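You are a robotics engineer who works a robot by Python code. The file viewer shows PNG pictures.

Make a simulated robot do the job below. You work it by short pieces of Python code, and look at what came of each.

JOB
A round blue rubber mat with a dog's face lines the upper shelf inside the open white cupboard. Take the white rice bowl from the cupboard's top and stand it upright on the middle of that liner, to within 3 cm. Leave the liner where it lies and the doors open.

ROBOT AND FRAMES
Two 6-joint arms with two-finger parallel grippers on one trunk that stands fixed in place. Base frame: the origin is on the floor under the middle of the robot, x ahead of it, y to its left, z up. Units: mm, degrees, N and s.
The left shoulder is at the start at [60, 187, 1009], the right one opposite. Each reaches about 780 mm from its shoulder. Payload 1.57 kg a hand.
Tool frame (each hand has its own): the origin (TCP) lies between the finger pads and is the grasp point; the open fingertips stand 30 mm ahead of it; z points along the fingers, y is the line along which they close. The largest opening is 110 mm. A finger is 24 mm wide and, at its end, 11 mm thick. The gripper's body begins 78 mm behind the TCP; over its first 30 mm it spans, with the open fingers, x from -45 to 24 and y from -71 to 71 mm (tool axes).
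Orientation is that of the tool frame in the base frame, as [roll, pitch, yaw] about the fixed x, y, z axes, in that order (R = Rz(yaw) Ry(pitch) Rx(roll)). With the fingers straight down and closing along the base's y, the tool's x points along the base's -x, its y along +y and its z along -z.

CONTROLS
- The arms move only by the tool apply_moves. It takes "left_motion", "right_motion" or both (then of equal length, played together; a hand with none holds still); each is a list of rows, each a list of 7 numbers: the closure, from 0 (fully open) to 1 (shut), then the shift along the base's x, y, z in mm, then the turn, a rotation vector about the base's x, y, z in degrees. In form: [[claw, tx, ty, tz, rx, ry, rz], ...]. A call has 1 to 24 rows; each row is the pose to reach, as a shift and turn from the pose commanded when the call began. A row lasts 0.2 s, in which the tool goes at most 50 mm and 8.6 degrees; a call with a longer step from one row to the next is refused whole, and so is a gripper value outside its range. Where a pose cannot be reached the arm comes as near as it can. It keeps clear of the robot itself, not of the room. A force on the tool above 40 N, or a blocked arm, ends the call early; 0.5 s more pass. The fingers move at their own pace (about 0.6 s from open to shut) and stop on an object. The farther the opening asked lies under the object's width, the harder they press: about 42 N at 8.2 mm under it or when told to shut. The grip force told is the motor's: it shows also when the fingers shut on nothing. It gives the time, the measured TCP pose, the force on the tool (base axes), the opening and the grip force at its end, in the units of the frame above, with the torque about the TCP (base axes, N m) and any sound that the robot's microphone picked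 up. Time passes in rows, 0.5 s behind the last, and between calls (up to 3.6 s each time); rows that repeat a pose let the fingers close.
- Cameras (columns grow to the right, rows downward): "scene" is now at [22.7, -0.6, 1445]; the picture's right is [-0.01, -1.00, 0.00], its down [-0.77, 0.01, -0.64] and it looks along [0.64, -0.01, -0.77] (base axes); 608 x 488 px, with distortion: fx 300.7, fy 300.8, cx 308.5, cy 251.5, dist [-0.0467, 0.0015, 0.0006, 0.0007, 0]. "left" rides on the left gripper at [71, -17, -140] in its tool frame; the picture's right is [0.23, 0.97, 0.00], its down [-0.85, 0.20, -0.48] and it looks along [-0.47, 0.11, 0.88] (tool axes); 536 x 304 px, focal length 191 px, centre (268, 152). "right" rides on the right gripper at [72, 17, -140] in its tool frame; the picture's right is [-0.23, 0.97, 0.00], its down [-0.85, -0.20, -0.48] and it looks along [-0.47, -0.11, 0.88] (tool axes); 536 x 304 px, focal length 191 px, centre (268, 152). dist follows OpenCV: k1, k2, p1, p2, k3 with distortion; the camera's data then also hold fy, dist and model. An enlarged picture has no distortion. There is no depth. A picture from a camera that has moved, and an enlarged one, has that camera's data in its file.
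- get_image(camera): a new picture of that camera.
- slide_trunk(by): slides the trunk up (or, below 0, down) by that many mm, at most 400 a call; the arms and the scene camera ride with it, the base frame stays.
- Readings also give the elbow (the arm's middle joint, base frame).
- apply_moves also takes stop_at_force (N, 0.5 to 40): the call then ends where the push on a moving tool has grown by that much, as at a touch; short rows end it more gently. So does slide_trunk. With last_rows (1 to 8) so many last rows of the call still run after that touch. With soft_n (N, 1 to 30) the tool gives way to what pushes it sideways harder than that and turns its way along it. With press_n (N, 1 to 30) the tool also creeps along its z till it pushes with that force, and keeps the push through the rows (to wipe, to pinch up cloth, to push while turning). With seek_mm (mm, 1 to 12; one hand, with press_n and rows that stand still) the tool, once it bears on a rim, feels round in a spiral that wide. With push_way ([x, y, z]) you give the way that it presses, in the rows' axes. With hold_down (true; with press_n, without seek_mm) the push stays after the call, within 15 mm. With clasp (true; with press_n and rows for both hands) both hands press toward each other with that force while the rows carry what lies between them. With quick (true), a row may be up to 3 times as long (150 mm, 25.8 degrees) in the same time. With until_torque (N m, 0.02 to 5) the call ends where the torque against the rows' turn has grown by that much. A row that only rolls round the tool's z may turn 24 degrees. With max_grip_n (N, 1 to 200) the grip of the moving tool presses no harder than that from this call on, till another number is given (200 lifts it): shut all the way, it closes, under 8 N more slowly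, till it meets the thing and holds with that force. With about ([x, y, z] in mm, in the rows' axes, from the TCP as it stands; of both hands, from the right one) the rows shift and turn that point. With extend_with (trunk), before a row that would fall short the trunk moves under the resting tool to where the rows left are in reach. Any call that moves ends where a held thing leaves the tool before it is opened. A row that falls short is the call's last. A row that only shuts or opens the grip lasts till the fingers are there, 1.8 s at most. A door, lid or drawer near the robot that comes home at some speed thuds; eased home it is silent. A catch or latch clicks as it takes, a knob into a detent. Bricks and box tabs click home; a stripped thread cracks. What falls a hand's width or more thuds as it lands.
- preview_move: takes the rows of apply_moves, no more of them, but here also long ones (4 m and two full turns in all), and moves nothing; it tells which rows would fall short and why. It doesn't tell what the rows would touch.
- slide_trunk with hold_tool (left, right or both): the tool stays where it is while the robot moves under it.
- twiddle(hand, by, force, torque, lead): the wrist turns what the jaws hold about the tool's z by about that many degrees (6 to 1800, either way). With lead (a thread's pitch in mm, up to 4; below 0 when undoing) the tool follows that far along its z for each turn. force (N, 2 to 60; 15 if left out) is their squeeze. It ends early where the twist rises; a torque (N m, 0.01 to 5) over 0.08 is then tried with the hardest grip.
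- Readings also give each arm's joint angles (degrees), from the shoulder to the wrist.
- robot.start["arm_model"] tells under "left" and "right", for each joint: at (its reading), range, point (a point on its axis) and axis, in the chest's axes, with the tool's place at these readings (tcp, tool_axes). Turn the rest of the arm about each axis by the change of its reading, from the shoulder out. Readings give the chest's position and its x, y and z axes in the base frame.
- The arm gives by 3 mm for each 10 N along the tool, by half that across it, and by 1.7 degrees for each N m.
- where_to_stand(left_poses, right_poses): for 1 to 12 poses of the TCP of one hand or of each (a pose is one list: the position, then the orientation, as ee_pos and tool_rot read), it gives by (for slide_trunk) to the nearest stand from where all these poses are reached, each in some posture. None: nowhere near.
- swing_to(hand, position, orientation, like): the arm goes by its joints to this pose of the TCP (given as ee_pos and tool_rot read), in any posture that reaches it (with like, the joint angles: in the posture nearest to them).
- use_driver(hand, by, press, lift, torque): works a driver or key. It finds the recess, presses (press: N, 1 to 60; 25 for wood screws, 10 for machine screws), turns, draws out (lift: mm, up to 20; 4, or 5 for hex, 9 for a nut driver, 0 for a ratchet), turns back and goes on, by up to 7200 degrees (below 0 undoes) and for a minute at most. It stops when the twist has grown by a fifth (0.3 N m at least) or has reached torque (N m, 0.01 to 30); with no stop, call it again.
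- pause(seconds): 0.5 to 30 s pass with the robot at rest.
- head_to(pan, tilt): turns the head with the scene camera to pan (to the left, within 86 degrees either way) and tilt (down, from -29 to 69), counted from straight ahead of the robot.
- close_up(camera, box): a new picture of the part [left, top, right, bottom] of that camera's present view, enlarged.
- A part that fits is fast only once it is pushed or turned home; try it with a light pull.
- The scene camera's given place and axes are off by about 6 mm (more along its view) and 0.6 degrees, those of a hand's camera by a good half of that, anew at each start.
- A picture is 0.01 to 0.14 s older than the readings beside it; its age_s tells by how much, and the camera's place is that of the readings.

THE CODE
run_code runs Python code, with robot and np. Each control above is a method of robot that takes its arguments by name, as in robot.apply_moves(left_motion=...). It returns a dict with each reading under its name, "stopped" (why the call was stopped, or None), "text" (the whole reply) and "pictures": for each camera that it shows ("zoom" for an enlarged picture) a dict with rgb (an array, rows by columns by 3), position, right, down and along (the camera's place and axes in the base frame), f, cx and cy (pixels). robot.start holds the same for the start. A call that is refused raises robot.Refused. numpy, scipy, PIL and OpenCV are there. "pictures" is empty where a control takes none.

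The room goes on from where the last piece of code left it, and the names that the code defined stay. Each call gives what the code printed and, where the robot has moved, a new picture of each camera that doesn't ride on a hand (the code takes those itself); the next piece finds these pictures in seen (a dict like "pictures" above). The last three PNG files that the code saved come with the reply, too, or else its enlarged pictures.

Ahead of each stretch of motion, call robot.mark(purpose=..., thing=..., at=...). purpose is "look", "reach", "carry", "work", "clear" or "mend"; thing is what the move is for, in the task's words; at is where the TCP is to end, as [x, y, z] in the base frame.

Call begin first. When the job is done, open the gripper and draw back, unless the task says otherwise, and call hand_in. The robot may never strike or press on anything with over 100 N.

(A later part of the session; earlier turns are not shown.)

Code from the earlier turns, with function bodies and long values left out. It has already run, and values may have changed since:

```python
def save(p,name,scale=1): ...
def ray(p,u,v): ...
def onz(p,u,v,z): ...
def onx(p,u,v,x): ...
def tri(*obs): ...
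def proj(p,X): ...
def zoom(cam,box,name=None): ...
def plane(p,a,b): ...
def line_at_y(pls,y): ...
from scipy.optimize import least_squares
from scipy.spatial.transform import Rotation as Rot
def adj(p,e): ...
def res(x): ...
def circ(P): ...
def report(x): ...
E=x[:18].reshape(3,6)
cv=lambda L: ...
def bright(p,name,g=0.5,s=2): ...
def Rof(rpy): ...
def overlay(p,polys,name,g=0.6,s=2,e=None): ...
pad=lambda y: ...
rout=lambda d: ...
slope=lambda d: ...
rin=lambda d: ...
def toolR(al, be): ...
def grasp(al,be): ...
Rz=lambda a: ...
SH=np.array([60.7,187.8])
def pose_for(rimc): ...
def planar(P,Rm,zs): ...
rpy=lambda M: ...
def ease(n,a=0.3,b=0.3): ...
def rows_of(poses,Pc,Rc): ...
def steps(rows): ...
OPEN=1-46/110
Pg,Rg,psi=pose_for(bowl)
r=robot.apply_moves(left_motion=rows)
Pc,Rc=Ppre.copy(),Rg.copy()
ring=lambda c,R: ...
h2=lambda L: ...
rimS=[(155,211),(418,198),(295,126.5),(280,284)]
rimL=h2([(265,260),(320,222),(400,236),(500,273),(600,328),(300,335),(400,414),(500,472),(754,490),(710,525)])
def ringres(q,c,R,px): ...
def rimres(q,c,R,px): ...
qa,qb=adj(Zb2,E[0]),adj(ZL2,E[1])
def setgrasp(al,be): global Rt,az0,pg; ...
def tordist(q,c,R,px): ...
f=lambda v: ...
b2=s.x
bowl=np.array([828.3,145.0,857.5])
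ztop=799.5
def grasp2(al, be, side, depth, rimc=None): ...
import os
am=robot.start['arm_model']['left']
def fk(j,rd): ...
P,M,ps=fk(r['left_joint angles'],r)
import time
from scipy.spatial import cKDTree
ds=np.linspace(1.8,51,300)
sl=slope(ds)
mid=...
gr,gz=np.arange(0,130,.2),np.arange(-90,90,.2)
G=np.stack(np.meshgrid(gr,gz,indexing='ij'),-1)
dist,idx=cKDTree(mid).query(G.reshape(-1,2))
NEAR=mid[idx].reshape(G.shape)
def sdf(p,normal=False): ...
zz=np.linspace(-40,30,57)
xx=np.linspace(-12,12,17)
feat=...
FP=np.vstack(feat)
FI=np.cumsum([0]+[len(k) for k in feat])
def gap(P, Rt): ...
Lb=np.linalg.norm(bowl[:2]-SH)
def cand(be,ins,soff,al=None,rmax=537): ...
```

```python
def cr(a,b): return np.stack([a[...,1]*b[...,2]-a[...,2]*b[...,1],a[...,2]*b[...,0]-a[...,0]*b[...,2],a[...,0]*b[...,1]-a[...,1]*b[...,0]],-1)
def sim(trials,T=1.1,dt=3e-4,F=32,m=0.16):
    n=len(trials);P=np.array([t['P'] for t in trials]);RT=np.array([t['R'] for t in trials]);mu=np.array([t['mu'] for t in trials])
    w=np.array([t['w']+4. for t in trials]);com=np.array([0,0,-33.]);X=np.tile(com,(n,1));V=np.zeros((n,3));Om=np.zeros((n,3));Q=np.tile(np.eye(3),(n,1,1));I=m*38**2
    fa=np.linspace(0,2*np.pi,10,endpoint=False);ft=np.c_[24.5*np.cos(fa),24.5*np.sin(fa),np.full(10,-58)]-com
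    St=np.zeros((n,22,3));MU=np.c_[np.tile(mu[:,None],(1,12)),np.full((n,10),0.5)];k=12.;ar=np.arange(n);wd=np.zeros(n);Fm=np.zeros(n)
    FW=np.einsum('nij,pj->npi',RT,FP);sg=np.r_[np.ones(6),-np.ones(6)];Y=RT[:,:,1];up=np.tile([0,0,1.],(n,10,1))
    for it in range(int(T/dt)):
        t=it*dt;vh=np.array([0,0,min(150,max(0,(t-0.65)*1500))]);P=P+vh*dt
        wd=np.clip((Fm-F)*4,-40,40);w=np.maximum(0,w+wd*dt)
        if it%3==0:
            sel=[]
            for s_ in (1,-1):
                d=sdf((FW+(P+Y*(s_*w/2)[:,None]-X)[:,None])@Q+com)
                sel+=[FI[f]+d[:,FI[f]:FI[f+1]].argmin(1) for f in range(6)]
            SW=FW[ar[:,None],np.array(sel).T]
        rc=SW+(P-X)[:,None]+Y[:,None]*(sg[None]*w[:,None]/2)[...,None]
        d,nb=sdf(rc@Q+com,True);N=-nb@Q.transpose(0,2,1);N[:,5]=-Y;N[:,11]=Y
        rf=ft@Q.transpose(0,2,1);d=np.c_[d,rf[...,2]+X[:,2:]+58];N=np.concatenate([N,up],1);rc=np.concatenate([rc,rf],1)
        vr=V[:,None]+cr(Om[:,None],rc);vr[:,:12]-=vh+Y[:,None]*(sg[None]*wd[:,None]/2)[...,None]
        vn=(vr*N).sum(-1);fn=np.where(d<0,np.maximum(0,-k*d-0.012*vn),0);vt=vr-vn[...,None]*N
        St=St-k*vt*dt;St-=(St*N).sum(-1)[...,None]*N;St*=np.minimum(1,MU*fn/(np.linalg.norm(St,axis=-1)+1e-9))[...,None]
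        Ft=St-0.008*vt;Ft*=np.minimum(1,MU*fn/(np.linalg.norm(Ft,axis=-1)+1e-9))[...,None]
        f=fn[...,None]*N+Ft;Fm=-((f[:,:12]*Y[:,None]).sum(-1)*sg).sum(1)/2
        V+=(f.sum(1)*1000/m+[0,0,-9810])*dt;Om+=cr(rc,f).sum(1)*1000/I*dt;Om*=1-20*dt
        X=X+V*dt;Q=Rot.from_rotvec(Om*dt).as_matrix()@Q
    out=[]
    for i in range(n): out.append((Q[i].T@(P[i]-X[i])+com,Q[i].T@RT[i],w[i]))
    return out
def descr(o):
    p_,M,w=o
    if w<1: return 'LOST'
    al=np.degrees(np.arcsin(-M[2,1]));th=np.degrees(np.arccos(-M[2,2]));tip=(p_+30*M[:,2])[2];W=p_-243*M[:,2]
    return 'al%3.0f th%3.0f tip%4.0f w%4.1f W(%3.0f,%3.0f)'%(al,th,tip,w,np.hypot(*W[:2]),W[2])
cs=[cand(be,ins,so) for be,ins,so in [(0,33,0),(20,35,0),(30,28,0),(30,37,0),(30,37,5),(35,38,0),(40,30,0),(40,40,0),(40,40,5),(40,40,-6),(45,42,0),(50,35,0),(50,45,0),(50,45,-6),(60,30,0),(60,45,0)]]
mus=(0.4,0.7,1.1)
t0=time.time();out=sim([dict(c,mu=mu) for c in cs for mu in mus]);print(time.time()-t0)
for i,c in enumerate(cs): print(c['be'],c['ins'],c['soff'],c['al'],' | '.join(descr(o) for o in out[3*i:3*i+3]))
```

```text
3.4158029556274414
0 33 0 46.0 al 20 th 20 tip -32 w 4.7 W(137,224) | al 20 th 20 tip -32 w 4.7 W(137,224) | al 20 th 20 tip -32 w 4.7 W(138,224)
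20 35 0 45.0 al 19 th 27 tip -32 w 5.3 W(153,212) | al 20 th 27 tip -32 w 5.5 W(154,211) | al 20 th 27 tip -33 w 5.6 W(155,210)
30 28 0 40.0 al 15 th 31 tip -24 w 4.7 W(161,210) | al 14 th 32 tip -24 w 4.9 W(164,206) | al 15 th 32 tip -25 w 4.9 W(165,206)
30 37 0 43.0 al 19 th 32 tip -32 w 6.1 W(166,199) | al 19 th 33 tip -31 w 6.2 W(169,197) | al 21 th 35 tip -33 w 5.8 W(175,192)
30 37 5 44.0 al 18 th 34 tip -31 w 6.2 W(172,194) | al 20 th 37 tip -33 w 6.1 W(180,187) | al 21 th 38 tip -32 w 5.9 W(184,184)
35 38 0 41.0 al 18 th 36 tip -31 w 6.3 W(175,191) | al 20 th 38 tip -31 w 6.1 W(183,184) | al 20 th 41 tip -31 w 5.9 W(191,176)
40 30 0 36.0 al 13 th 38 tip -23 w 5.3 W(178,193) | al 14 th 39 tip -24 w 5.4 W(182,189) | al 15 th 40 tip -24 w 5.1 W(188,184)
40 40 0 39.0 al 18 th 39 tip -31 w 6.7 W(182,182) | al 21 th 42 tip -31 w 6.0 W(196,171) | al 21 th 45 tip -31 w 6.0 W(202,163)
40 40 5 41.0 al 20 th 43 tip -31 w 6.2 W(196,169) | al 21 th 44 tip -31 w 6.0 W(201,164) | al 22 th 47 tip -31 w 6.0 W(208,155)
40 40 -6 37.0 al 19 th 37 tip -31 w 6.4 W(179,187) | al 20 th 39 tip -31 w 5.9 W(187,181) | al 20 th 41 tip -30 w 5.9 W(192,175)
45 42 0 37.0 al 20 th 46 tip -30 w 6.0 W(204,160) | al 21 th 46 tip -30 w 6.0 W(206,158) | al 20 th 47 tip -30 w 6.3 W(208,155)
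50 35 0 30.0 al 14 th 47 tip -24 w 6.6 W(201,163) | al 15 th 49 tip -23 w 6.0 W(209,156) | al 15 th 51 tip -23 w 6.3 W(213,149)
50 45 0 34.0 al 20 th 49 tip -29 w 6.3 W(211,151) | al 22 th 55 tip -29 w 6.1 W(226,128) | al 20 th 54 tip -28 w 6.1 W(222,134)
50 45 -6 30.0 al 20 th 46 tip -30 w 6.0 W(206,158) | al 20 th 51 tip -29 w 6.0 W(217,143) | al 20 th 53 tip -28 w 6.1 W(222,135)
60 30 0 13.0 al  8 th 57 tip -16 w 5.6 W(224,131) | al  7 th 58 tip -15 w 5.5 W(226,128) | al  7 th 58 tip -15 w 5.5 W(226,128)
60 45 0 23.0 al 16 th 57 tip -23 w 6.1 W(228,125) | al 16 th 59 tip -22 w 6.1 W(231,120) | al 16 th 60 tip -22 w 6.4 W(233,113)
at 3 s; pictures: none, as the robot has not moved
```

```python
c=cand(43,40,0,rmax=536);print(c['al'],c['P'],c['w'],c['D'])
tr=[]
for e in ([0,0,0],[3,0,0],[-3,0,0],[0,2,0],[0,-2,0],[0,0,3],[0,0,-3]):
    for mu in (0.5,1.0): tr.append(dict(c,P=c['P']+c['R']@e,w=c['w']+2,mu=mu))
o=sim(tr)
for i in range(7): print(descr(o[2*i]),'|',descr(o[2*i+1]))
def Rpl(P,th,roll):
    psi=np.degrees(np.arctan2(P[1]-SH[1],P[0]-SH[0]))
    return Rot.from_euler('ZYZ',[psi,180-th,roll],degrees=True).as_matrix()
def thr(M):
    e=Rot.from_matrix(M).as_euler('ZYZ',degrees=True);return 180-e[1],e[2]
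Rt=c['R'];pg=c['P']-0.5*Rt[:,1];az0=np.degrees(np.arctan2(Rt[1,2],Rt[0,2]))
Pg,Rg,psi=pose_for(bowl);print(Pg,thr(Rg),thr(Rc),planar(Pg,Rg,1009))
Ppre=Pg-58*Rg[:,2];print(Ppre,planar(Ppre,Rg,1009))
OP2=1-34/110
a0,a1=np.array(thr(Rc)),np.array(thr(Rg));ctrl=Ppre-35*Rg[:,2]
poses=[]
for s in ease(6,.3,.3):
    P=(1-s)**2*Pc+2*s*(1-s)*ctrl+s*s*Ppre;poses.append((OPEN+(OP2-OPEN)*s,P,Rpl(P,*(a0+(a1-a0)*s))))
def fingerpts(P,M,w): return np.vstack([(FP+[0,sg*(w/2+t),0])@M.T+P for sg in (1,-1) for t in (0,11)])
for cl,P,M in poses+[(OP2,Pg-k*Rg[:,2],Rg) for k in (45,30,15,0)]:
    fp=fingerpts(P,M,110*(1-cl));print(P,planar(P,M,1009)[1],'bowl gap',sdf(fp-bowl).min().round(1),'top gap',(fp[:,2].min()-ztop).round(1))
rows=rows_of(poses,Pc,Rc);print(steps(rows))
print(robot.preview_move(left_motion=rows+rows_of([(OP2,Pg,Rg)],Pc,Rc))['text'])
```

```text
38.0 [-6.82 52.24 -8.69] 18.5 535.0780642854772
al 20 th 44 tip -30 w 6.0 W(199,167) | al 20 th 45 tip -30 w 6.0 W(202,163)
al 21 th 44 tip -32 w 6.2 W(199,166) | al 21 th 45 tip -31 w 6.0 W(204,160)
al 17 th 41 tip -28 w 6.5 W(189,177) | al 19 th 46 tip -28 w 6.3 W(204,161)
al 20 th 42 tip -31 w 5.9 W(194,173) | al 19 th 45 tip -30 w 6.2 W(201,164)
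al 19 th 41 tip -30 w 6.0 W(190,177) | al 20 th 46 tip -30 w 6.0 W(205,160)
al 21 th 45 tip -31 w 6.0 W(204,160) | al 22 th 48 tip -32 w 6.0 W(210,152)
al 17 th 39 tip -28 w 6.3 W(184,183) | al 18 th 45 tip -28 w 6.0 W(201,165)
[794.21 184.66 849.12] (np.float64(54.80825478218671), np.float64(-48.88170389589203)) (np.float64(46.23875609296496), np.float64(-16.73079754727539)) (array([596., 186., 989.]), array([77.6, 31.1, 16.5]))
[746.81 184.86 882.55] (array([ 548.,  186., 1023.]), array([57.8, 65.7,  1.7]))
[667.78 197.48 917.82] [39.8 86.9  6.5] bowl gap 89.8 top gap 81.6
[688.59 192.78 910.82] [44.1 81.7  5.7] bowl gap 69.6 top gap 73.0
[710.87 188.53 902.03] [48.9 75.9  4.7] bowl gap 46.8 top gap 62.7
[729.82 185.9  892.92] [53.4 70.6  3.5] bowl gap 28.0 top gap 52.7
[742.9  184.94 885.2 ] [56.8 66.8  2.2] bowl gap 15.3 top gap 44.7
[746.81 184.86 882.55] [57.8 65.7  1.7] bowl gap 12.0 top gap 42.1
[757.44 184.81 875.05] [61.2 60.3  3.7] bowl gap 7.0 top gap 34.6
[769.7  184.76 866.41] [65.5 53.1  6.5] bowl gap 7.0 top gap 25.9
[781.95 184.71 857.77] [70.6 44.2 10.4] bowl gap 7.0 top gap 17.3
[794.21 184.66 849.12] [77.6 31.1 16.5] bowl gap 6.8 top gap 8.6
(array([ 8.1, 22.5, 24.3, 21.2, 15.2,  4.7]), array([2.1, 6.2, 7.7, 7.8, 6.5, 2.2]))
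every row is in reach
at 3 s; pictures: scene
```

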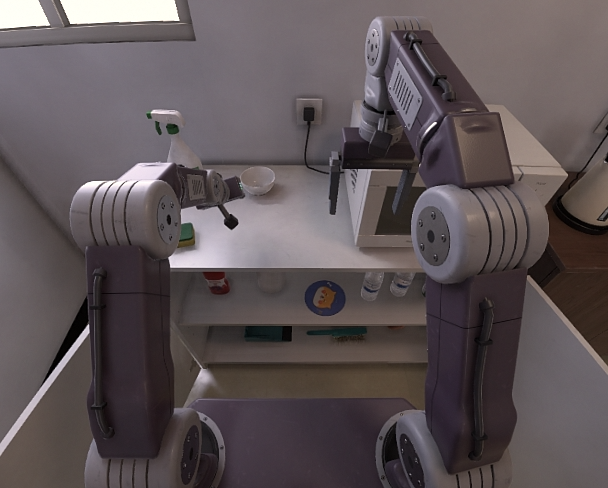

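```python
def brief(r):
    for k in ('t','stopped','left_ee_pos','left_tool_rot','left_ft_force','left_wrist_torque','left_grip_width','left_finger_force','left_joint angles','left_elbow','right_ee_pos','chest position'): print(k,r.get(k))
    for l in r['text'].split('\n'):
        if not l.startswith(('t:','left_','right_','chest','head','trunk')): print('>>',l)
robot.mark(purpose='reach',thing='white rice bowl',at=[float(v) for v in Pg])
r=robot.apply_moves(left_motion=rows);brief(r)
Pc,Rc=poses[-1][1].copy(),poses[-1][2].copy();print(Pc,rpy(Rc))
ZL3=zoom('left',[170,60,350,180]);Zb3=zoom('scene',[220,150,300,215])
rs=[ring(bowl-[0,0,1.7],54.6),ring(bowl-[0,0,58],25)]
overlay(ZL3,rs,'a.png',g=0.8,e=E[1]);overlay(Zb3,rs,'b.png',g=0.8,e=E[0])
```

```text
t 5.0
stopped None
left_ee_pos [745.8, 183.1, 881.5]
left_tool_rot [-133.1, 32.5, -117.3]
left_ft_force [0.2, 0.3, -1.3]
left_wrist_torque [0.0, -0.01, -0.02]
left_grip_width 34.1
left_finger_force 0.1
left_joint angles [-0.3, 56.9, 0.0, 67.2, 8.1, 0.9, 40.6]
left_elbow [319.5, 188.0, 1137.8]
right_ee_pos [446.6, -118.1, 1093.2]
chest position [1.9, 0.0, 1007.9]
>> left joints allow a turn about the tool's z of: [310.0, -220.0]
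[746.81 184.86 882.55] [-133.11   32.51 -116.95]
at 5 s; pictures: scene, a.png, b.png
```

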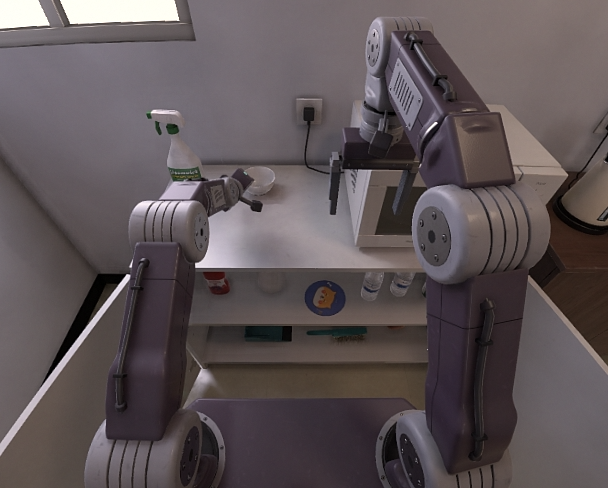

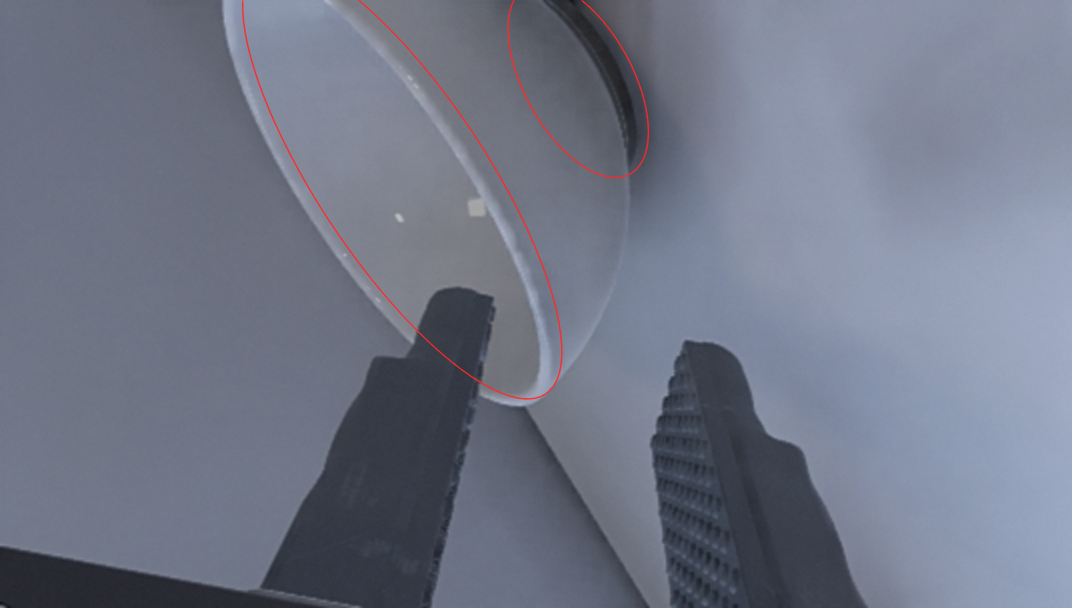

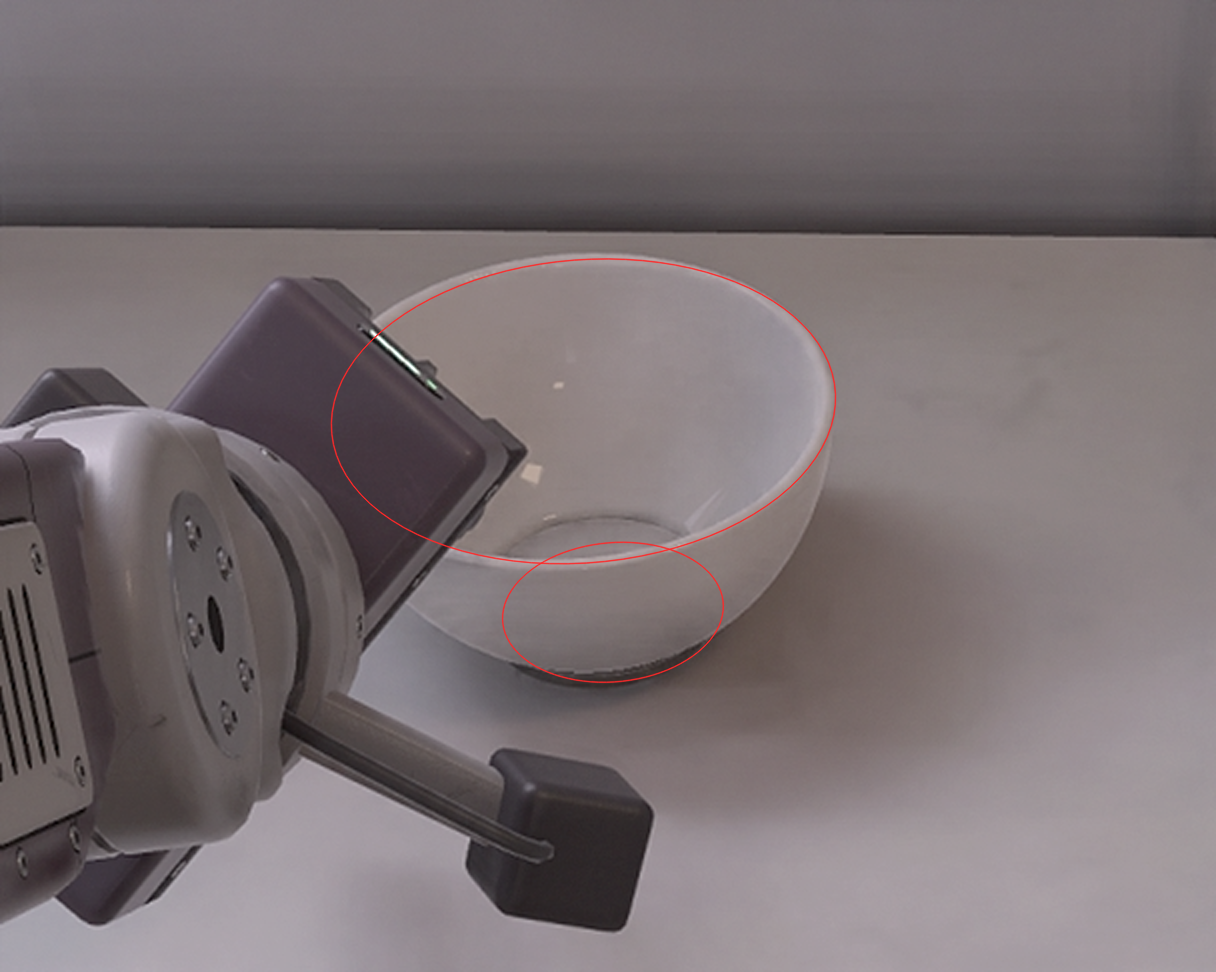

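```python
ZL4=zoom('left',[170,20,330,160]);ZF3=zoom('left',[225,108,325,165])
Pm=np.array(r['left_ee_pos']);Rm=Rof(r['left_tool_rot'])
print('cam in tool',(ZL4['position']-Pm)@Rm,ZL4['along']@Rm,ZL4['right']@Rm, ZL4['f'],ZF3['f'])
padw=lambda y,P,M:np.array([[-12,y,-30],[-12,y,30],[12,y,30],[12,y,-30]])@M.T+P
overlay(ZF3,[padw(17.05,Pm,Rm),padw(-17.05,Pm,Rm)],'a.png',e=E[1])
overlay(ZL4,[],'b.png',g=0.9)
```

```text
cam in tool [  71.91  -16.96 -141.25] [-0.47  0.11  0.88] [0.23 0.97 0.  ] 415.3 1020.0
at 5 s; pictures: a.png, b.png
```

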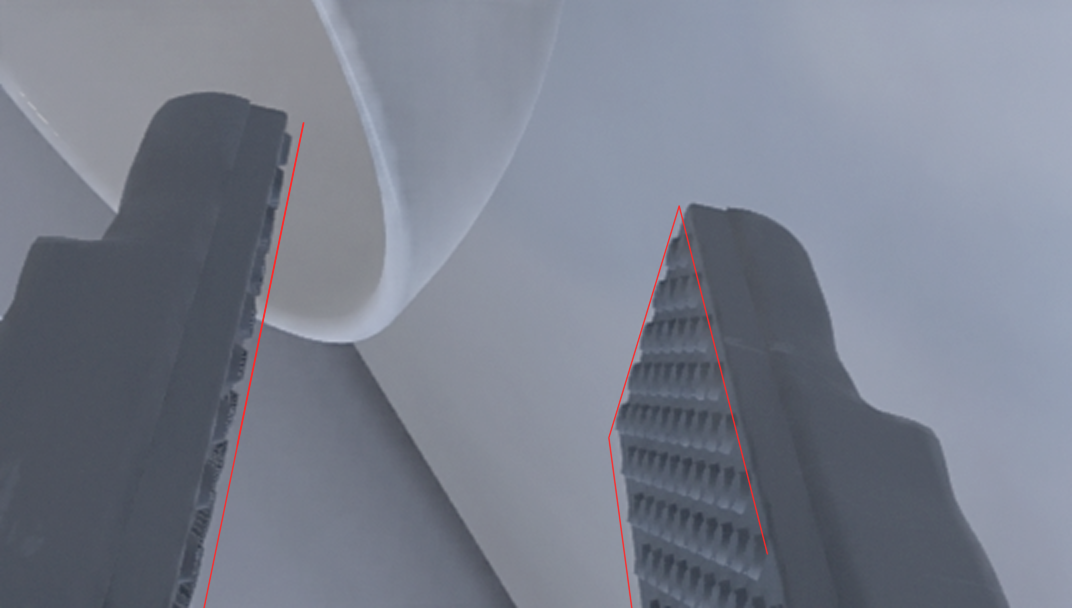

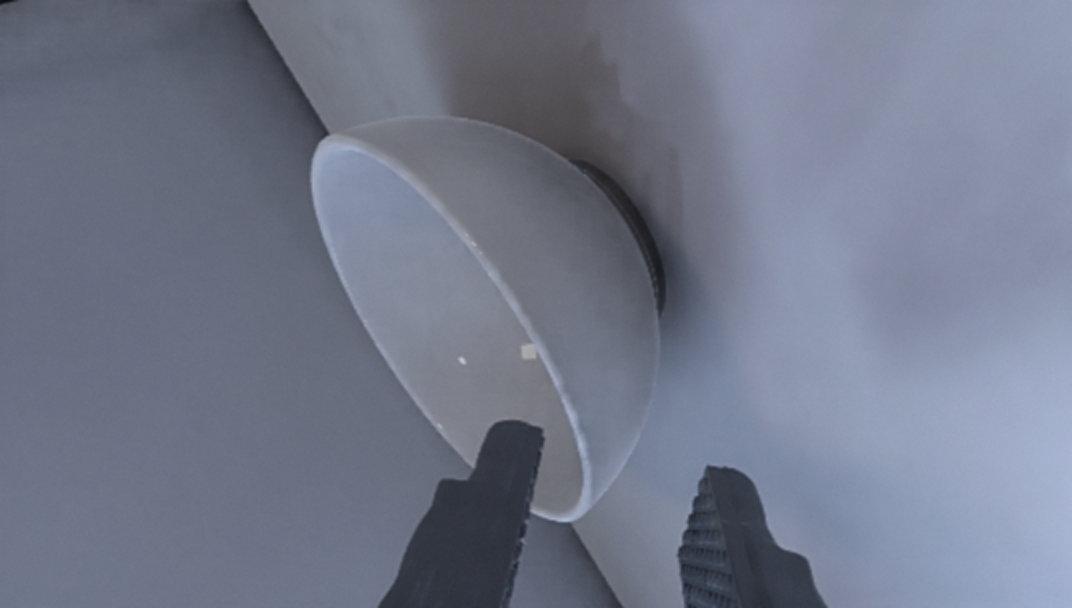

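```python
from scipy.ndimage import map_coordinates,gaussian_filter
q4=adj(ZL4,E[1])
outer4=h2([(311,180),(318,146),(337,134),(333,268),(380,353),(440,434),(565,522),(592,490)])
inner4=h2([(345,149),(400,177),(450,227),(500,291),(540,355),(570,420),(583,475),(560,513)])
def f4(v,R=54.6): return np.r_[tordist(q4,v[:3],R,outer4)-1.7,tordist(q4,v[:3],R,inner4)+1.7]
for R in (53.5,54,54.6):
    s=least_squares(f4,bowl,args=(R,));print(R,s.x,s.fun)
    s3=least_squares(lambda v:tordist(qb,v[:3],R,rimL)-1.7,b2[:3]);print('  view1',s3.x,s3.fun.std())
    s3=least_squares(lambda v:tordist(qa,v[:3],R,rimS)-1.7,b2[:3]);print('  scene',s3.x,s3.fun.std())
s=least_squares(lambda v:np.r_[f4(v,v[3]),.5*(tordist(qb,v[:3],v[3],rimL)-1.7),.3*(tordist(qa,v[:3],v[3],rimS)-1.7)],[*bowl,54.6]);print(s.x,s.fun)
b4=s.x
foot4=h2([(585,161),(615,183),(640,217),(658,255),(665,290)])
s2=least_squares(lambda v:tordist(q4,[b4[0],b4[1],v[0]],v[1],foot4),[800,25]);print(s2.x,s2.fun)
overlay(ZL4,[ring(b4[:3],b4[3]),ring([b4[0],b4[1],s2.x[0]],s2.x[1])]+[ring([b4[0],b4[1],b4[2]+1.7-d],rout(d)) for d in (16,32,48)],'a.png',g=.9,e=E[1])
```

```text
53.5 [826.33 143.76 859.42] [-0.22 -0.03 -0.05  0.23 -0.19 -0.26 -0.17 -0.73  0.27  0.1  -0.16 -0.13  0.05  0.21  0.31  0.66]
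  view1 [826.45 145.   856.58] 0.6728279385985665
  scene [809.73 143.63 869.64] 0.5713744959666484
54 [828.35 143.99 858.74] [-0.22 -0.02 -0.04  0.24 -0.19 -0.27 -0.16 -0.71  0.26  0.09 -0.17 -0.14  0.04  0.21  0.31  0.64]
  view1 [829.22 144.87 855.59] 0.6736893890193324
  scene [816.82 144.96 864.45] 0.5728334652969612
54.6 [830.75 144.27 857.93] [-0.22 -0.02 -0.02  0.24 -0.19 -0.27 -0.15 -0.69  0.25  0.09 -0.17 -0.14  0.04  0.21  0.31  0.62]
  view1 [832.55 144.71 854.39] 0.675491244523048
  scene [825.33 146.55 858.21] 0.5745850506496681
[826.37 144.01 858.99  53.55] [ 0.23  0.33  0.06  0.66  0.21  0.09 -0.17 -1.17  0.31 -0.17 -0.5  -0.51 -0.35 -0.21 -0.14  0.7  -0.49  0.79  0.62  0.63  0.62 -1.16 -1.68 -1.54
  1.33 -0.77  1.2  -0.32 -0.39  0.35]
[806.05  27.11] [ 0.12  0.23 -0.01 -0.04 -0.29]
at 5 s; pictures: a.png
```

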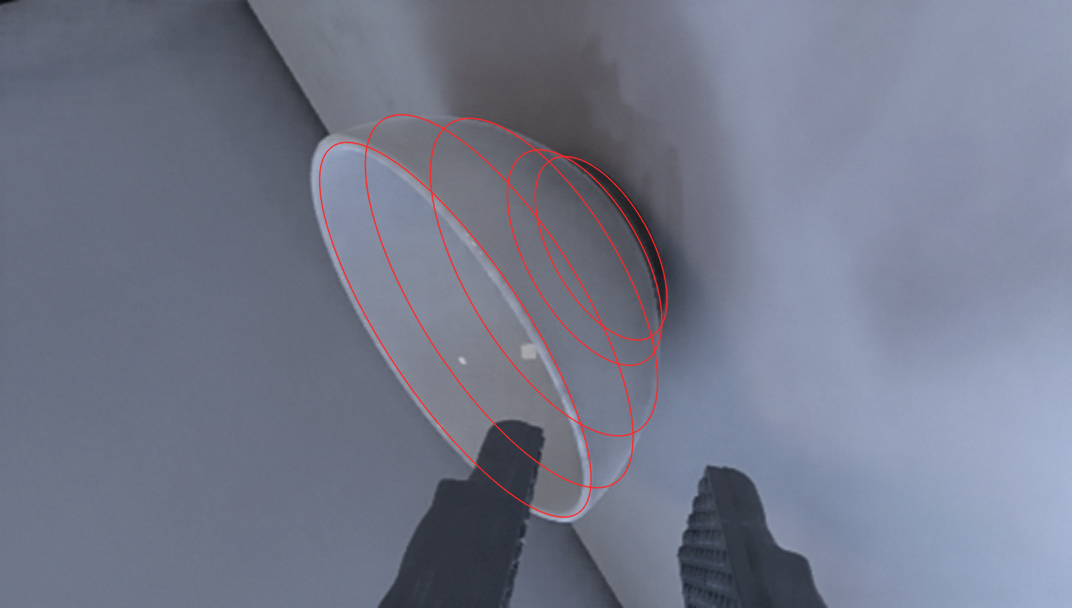

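```python
bowl=np.array([827.5,144.0,860.5]);ztop=804.5
Pg,Rg,psi=pose_for(bowl)
Pg=Pg+[0.8,0.3,0.5];Rg=Rpl(Pg,*thr(Rg));print(Pg,planar(Pg,Rg,1009))
poses=[(OP2,Pc+(Pg-Pc)*s,Rpl(Pc+(Pg-Pc)*s,*thr(Rg))) for s in ease(7,.25,.5)]
rows=rows_of(poses,Pc,Rc);print(steps(rows))
robot.mark(purpose='reach',thing='white rice bowl',at=[float(v) for v in Pg])
r=robot.apply_moves(left_motion=rows);brief(r)
Pc,Rc=poses[-1][1].copy(),poses[-1][2].copy()
ZL5=zoom('left',[130,30,370,200]);Zb5=zoom('scene',[220,150,300,215])
rs=[ring(bowl-[0,0,1.7],53.8)]
overlay(ZL5,rs,'a.png',g=0.8,e=E[1]);overlay(Zb5,rs,'b.png',g=0.8,e=E[0],s=1)
```

```text
[794.26 184.   852.62] (array([596., 185., 993.]), array([77.2, 31.2, 16.8]))
(array([ 3.7, 10.8, 12.8, 12.4,  9.2,  5.5,  1.8]), array([0., 0., 0., 0., 0., 0., 0.]))
t 6.8
stopped None
left_ee_pos [793.6, 181.7, 852.6]
left_tool_rot [-133.1, 32.4, -117.2]
left_ft_force [0.0, -0.2, 0.1]
left_wrist_torque [0.0, 0.03, 0.01]
left_grip_width 34.1
left_finger_force 0.0
left_joint angles [-0.4, 75.7, 0.0, 33.8, -0.1, 15.7, 49.0]
left_elbow [345.5, 183.7, 1047.5]
right_ee_pos [446.7, -118.0, 1093.2]
chest position [2.2, 0.1, 1007.9]
>> left joints allow a turn about the tool's z of: [220.0, -120.0]
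at 7 s; pictures: scene, a.png, b.png
```

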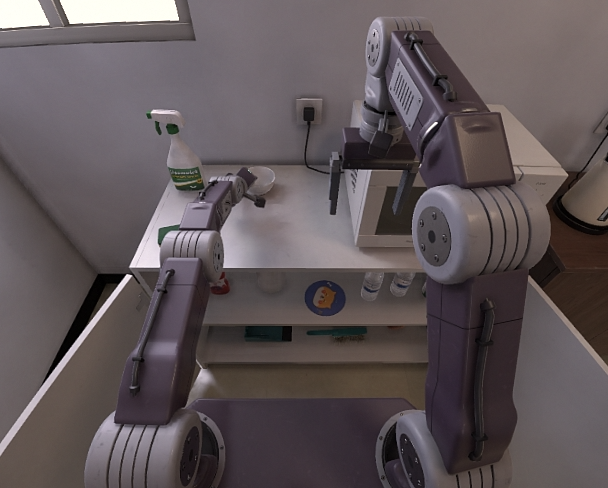

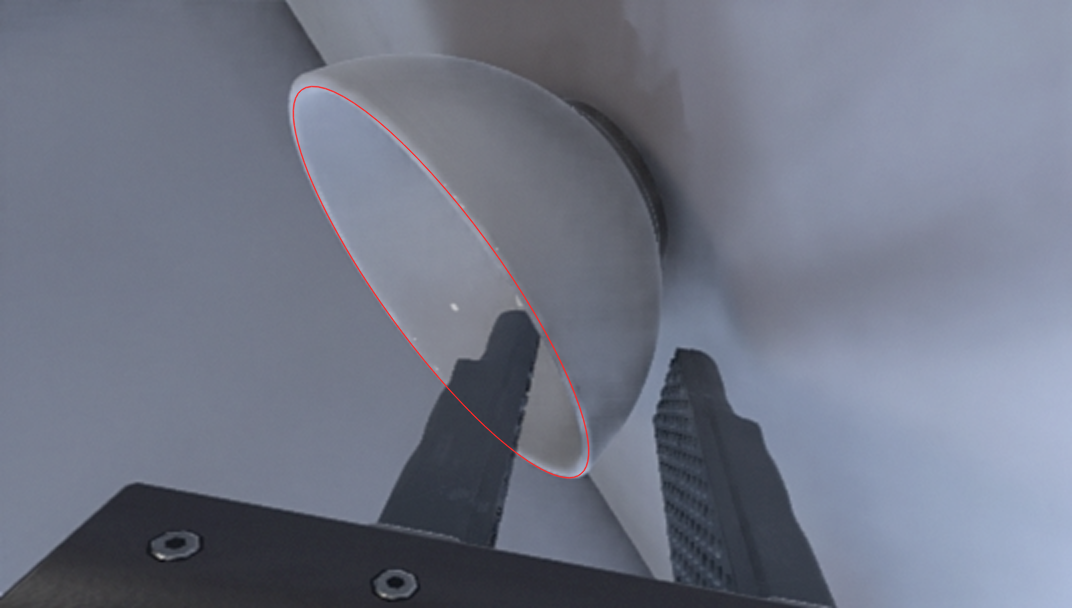

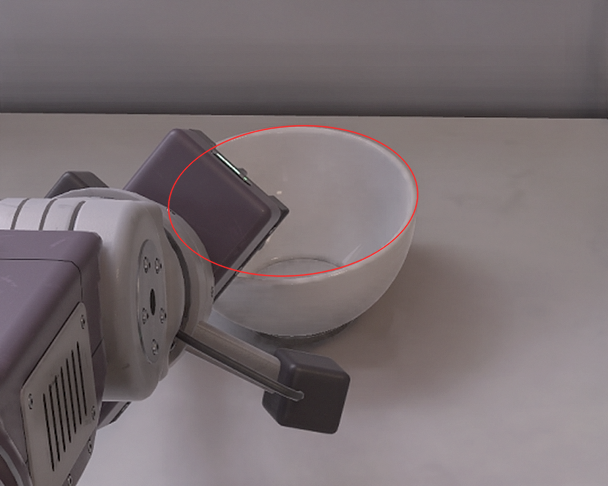

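```python
robot.mark(purpose='reach',thing='white rice bowl',at=[float(v) for v in Pg])
rows=[[1-w/110,0,0,0,0,0,0] for w in (24,18,13,0)]
r=robot.apply_moves(left_motion=rows,max_grip_n=35);brief(r)
ZL6=zoom('left',[130,30,370,200]);Zb6=zoom('scene',[220,145,300,210])
overlay(ZL6,[],'a.png',g=0.8,e=E[1]);overlay(Zb6,[],'b.png',g=0.8,e=E[0],s=2)
```

```text
t 8.5
stopped None
left_ee_pos [793.9, 181.7, 852.9]
left_tool_rot [-133.4, 32.2, -117.3]
left_ft_force [0.6, 0.7, -0.6]
left_wrist_torque [0.08, 0.08, -0.04]
left_grip_width 15.0
left_finger_force 22.8
left_joint angles [-0.4, 75.9, 0.0, 33.0, 0.7, 16.5, 48.2]
left_elbow [345.7, 183.1, 1042.9]
right_ee_pos [446.8, -118.0, 1093.2]
chest position [2.8, -0.9, 1008.2]
>> left joints allow a turn about the tool's z of: [220.0, -120.0]
at 9 s; pictures: scene, a.png, b.png
```

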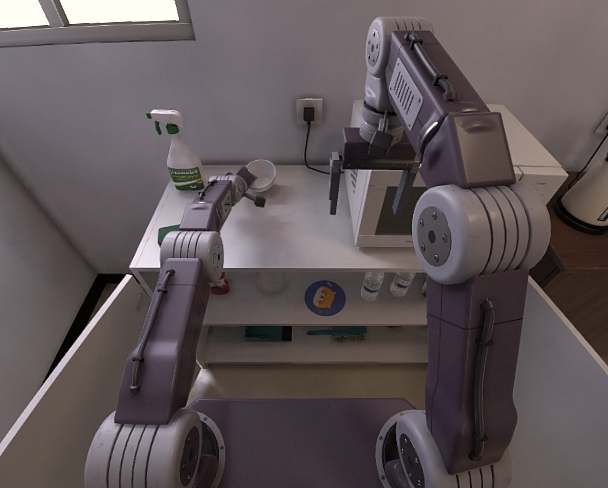

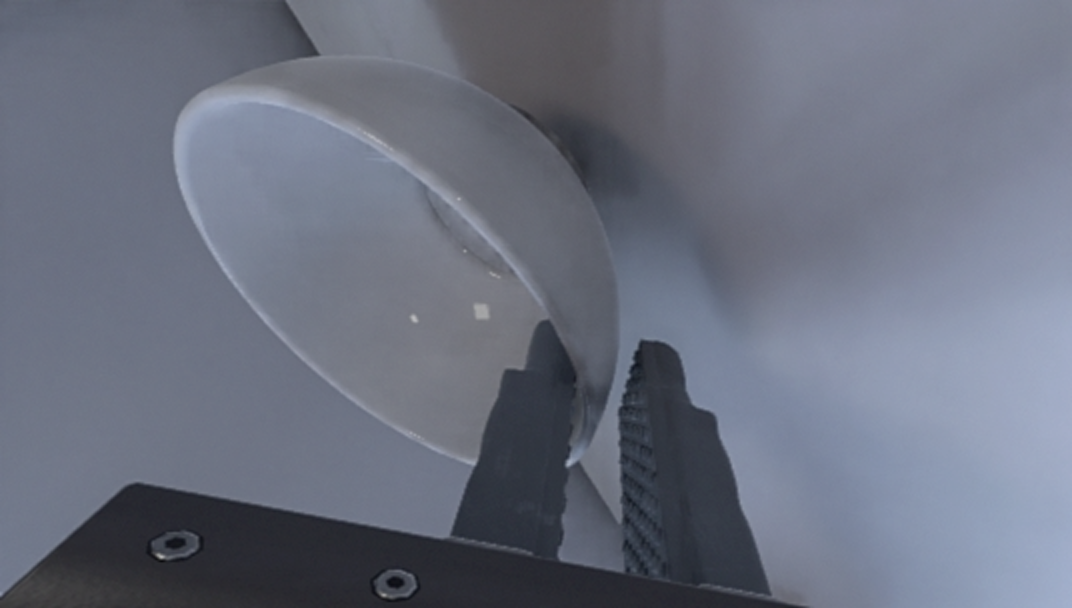

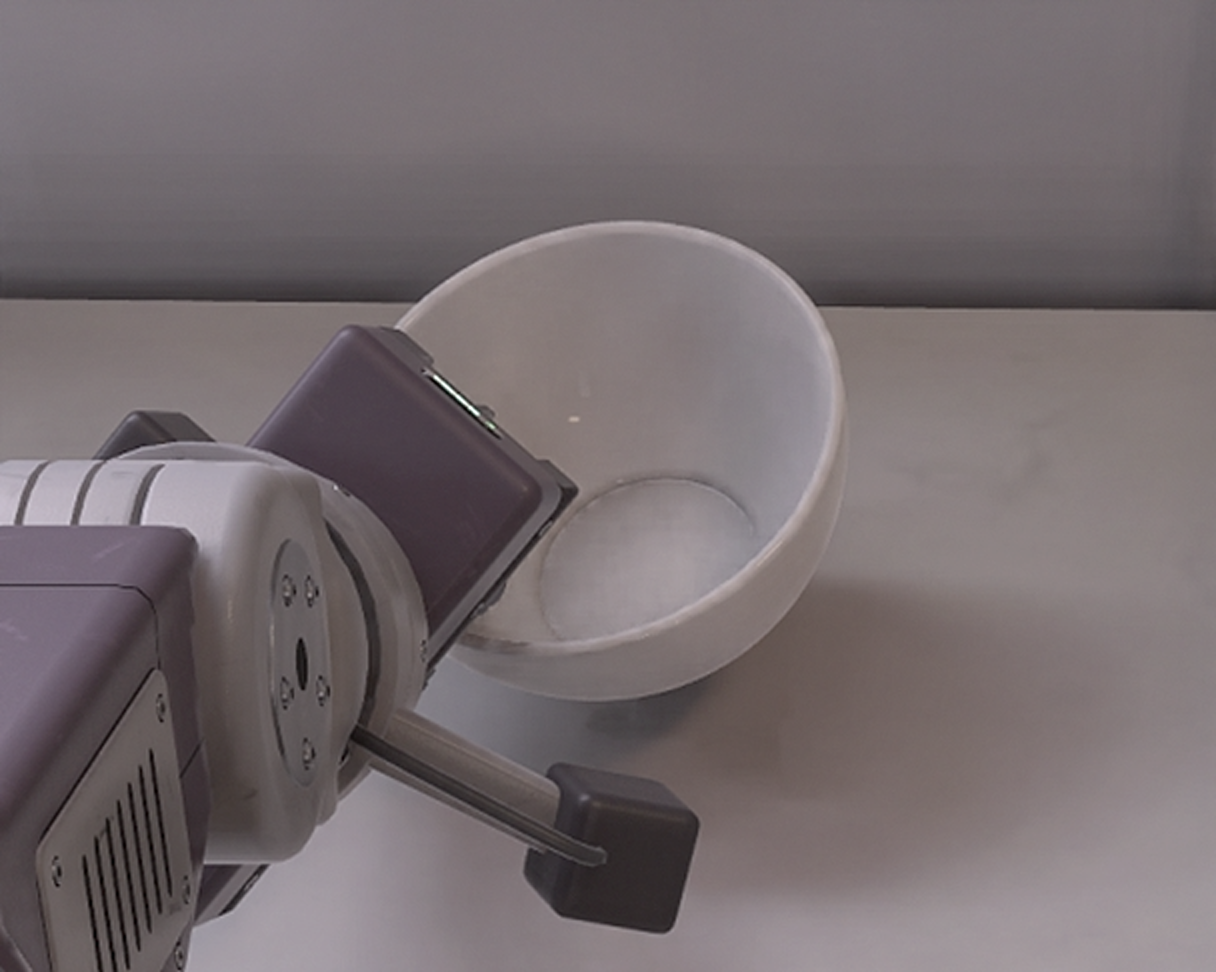

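```python
ZL7=zoom('left',[130,30,370,200]);Zb7=zoom('scene',[220,145,300,210]);ZF7=zoom('left',[235,105,325,175])
overlay(ZL7,[],'a.png',g=0.8,e=E[1]);overlay(Zb7,[],'b.png',g=0.8,e=E[0],s=2);overlay(ZF7,[],'c.png',g=0.7)
pv=robot.preview_move(left_motion=[[1,-10,0,10,0,0,0]]);print(pv.keys(),pv['text'])
```

```text
dict_keys(['stopped', 'text', 'every row is in reach', 'pictures']) every row is in reach
at 9 s; pictures: scene, a.png, b.png, c.png
```

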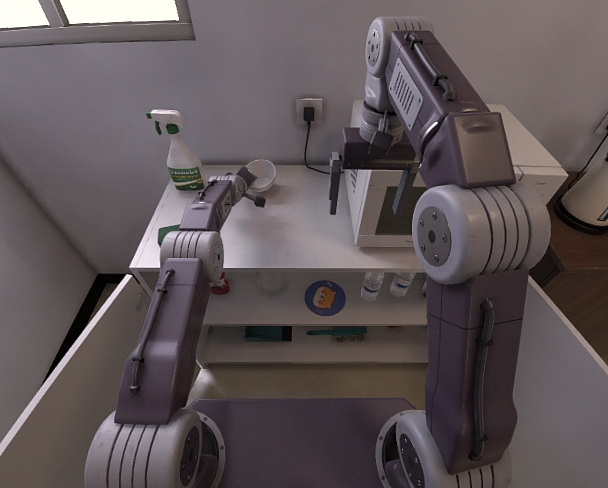

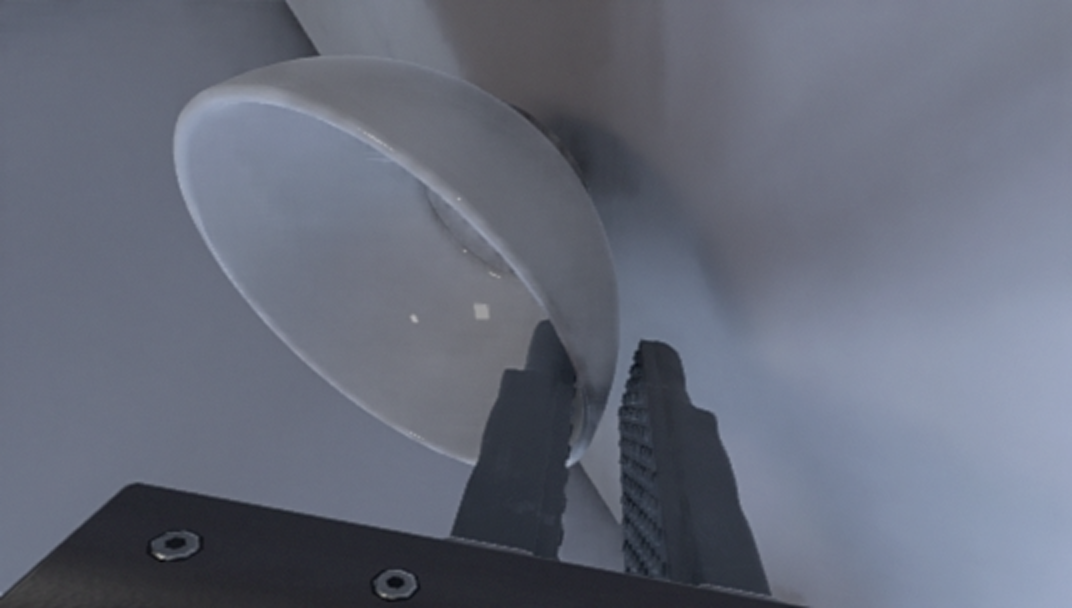

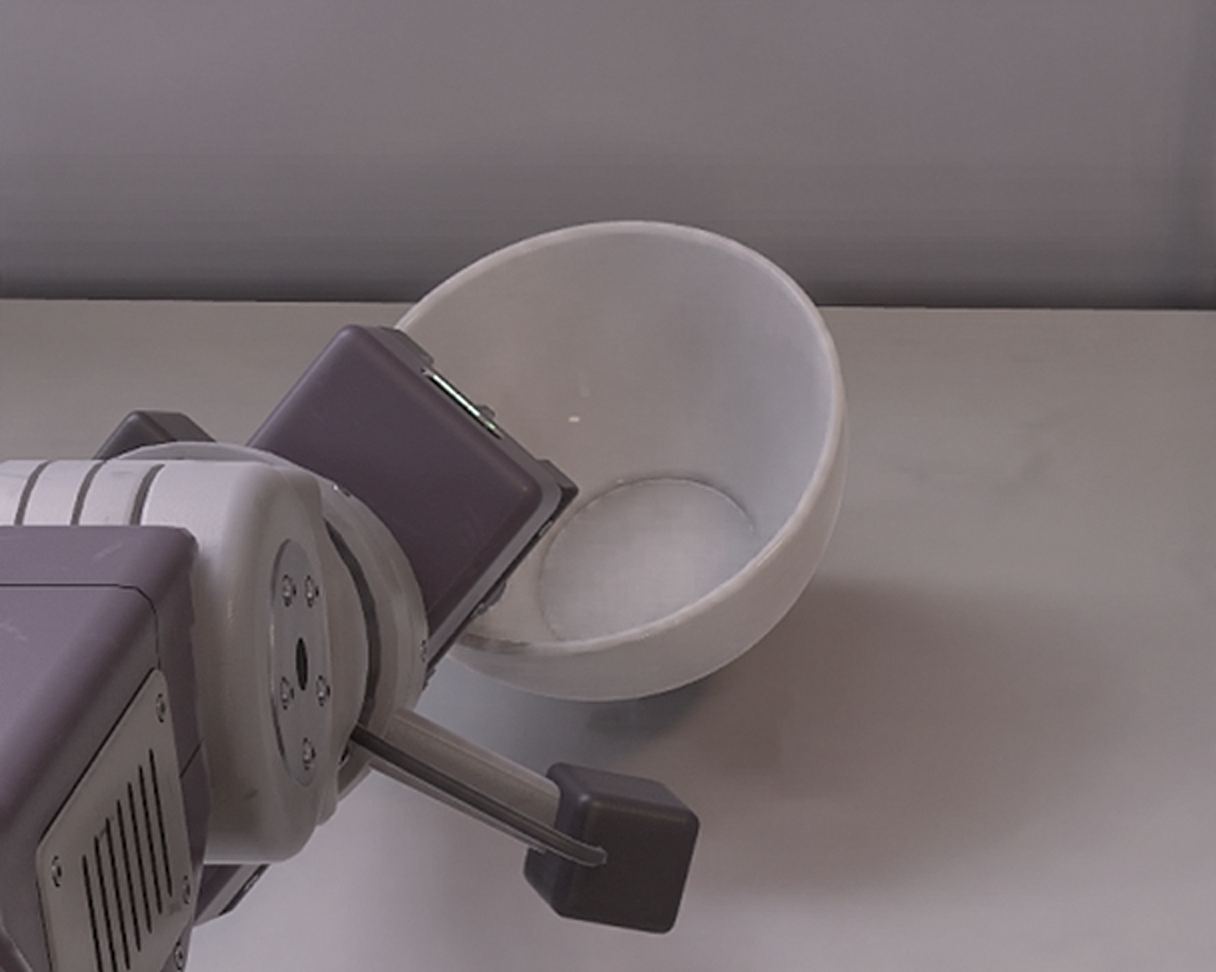

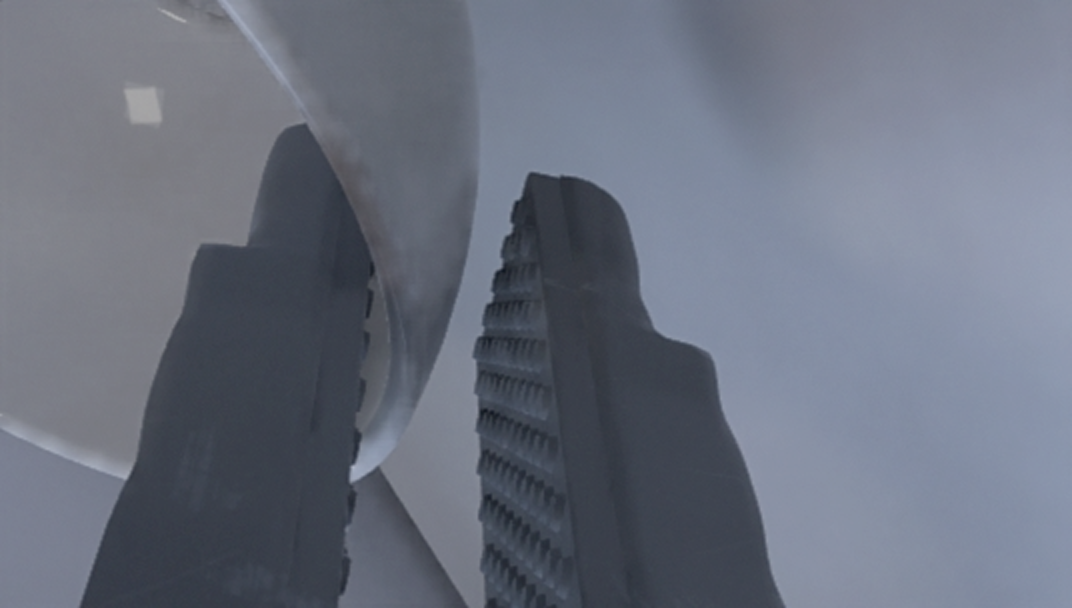

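```python
def basis(a,b): return Rot.from_rotvec(np.radians([a,b,0])).as_matrix()
def tordist2(q,c,B,R,px):
    a=np.linspace(0,2*np.pi,4000);C=np.c_[R*np.cos(a),R*np.sin(a),0*a]@B.T+c;out=[];n=B[:,2]
    for u,v in px:
        o,d=ray(q,u,v);V=C-o;dist=np.linalg.norm(V-np.outer(V@d,d),axis=1).min()
        X=o+d*((c-o)@n)/(d@n);out.append(dist*np.sign(np.linalg.norm(X-c)-R))
    return np.array(out)
q7=adj(ZL7,E[1]);s7=adj(Zb7,E[0])
o7=h2([(174,150),(185,108),(187,212),(230,285),(300,360),(380,422),(460,461),(574,465)])
i7=h2([(250,101),(300,112),(350,135),(400,166),(450,207),(500,257),(545,313),(575,372)])
os7=h2([(640,220),(540,234),(450,280),(740,244),(810,303),(844,400),(820,505),(760,581),(680,630),(560,656)])
f=lambda v:np.r_[tordist2(q7,v[:3],basis(*v[3:]),53.8,o7)-1.7,tordist2(q7,v[:3],basis(*v[3:]),53.8,i7)+1.7]
s=least_squares(f,[823,148,878,-14,-14]);print('hand',s.x,s.fun);vh=s.x
f2=lambda v:tordist2(s7,v[:3],basis(*v[3:]),53.8,os7)-1.7
s=least_squares(f2,vh);print('scene',s.x,s.fun)
Pm=np.array(r['left_ee_pos']);Rm=Rof(r['left_tool_rot'])
cT=(vh[:3]-Pm)@Rm;nT=basis(*vh[3:])[:,2]@Rm;print('in tool',cT,nT)
th_up=np.degrees(np.arccos(-nT[2]));roll_up=np.degrees(np.arctan2(nT[1],-nT[0]));print(th_up,roll_up)
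M=Rpl([700,SH[1],0],th_up,roll_up);print(M@nT,M@cT)
ring2=lambda c,B,R:ring([0,0,0],R)@B.T+c
B=basis(*vh[3:]);rs=[ring2(vh[:3],B,53.8)]+[ring2(vh[:3]+B[:,2]*(1.7-d),B,rout(d)-.8) for d in (16,32,46)]
overlay(ZL7,rs,'a.png',g=0.8,e=E[1]);overlay(Zb7,rs,'b.png',g=0.8,e=E[0],s=1)
print('tip corners depth',[((Pm+Rm@[sx,-7.5,30]-vh[:3])@B).round(1) for sx in (12,-12)])
```

```text
hand [824.82 139.28 871.88  -9.48 -16.34] [-0.36 -0.22  0.13  0.35  0.08  0.08 -0.46  0.2   0.37  0.22  0.05  0.   -0.23 -0.29 -0.02  0.02]
scene [834.11 142.58 863.45  -7.94 -19.28] [-0.02 -0.02  0.    0.1  -0.06 -0.06  0.06  0.11 -0.16  0.05]
in tool [  9.79 -53.02  14.45] [-0.52 -0.35 -0.78]
38.80727525848003 -34.31419493169164
[-0.  0.  1.] [ 26.05 -49.31   2.4 ]
tip corners depth [array([-17.6,  33.9, -29.3]), array([ -4.7,  49.8, -16.9])]
at 9 s; pictures: a.png, b.png
```

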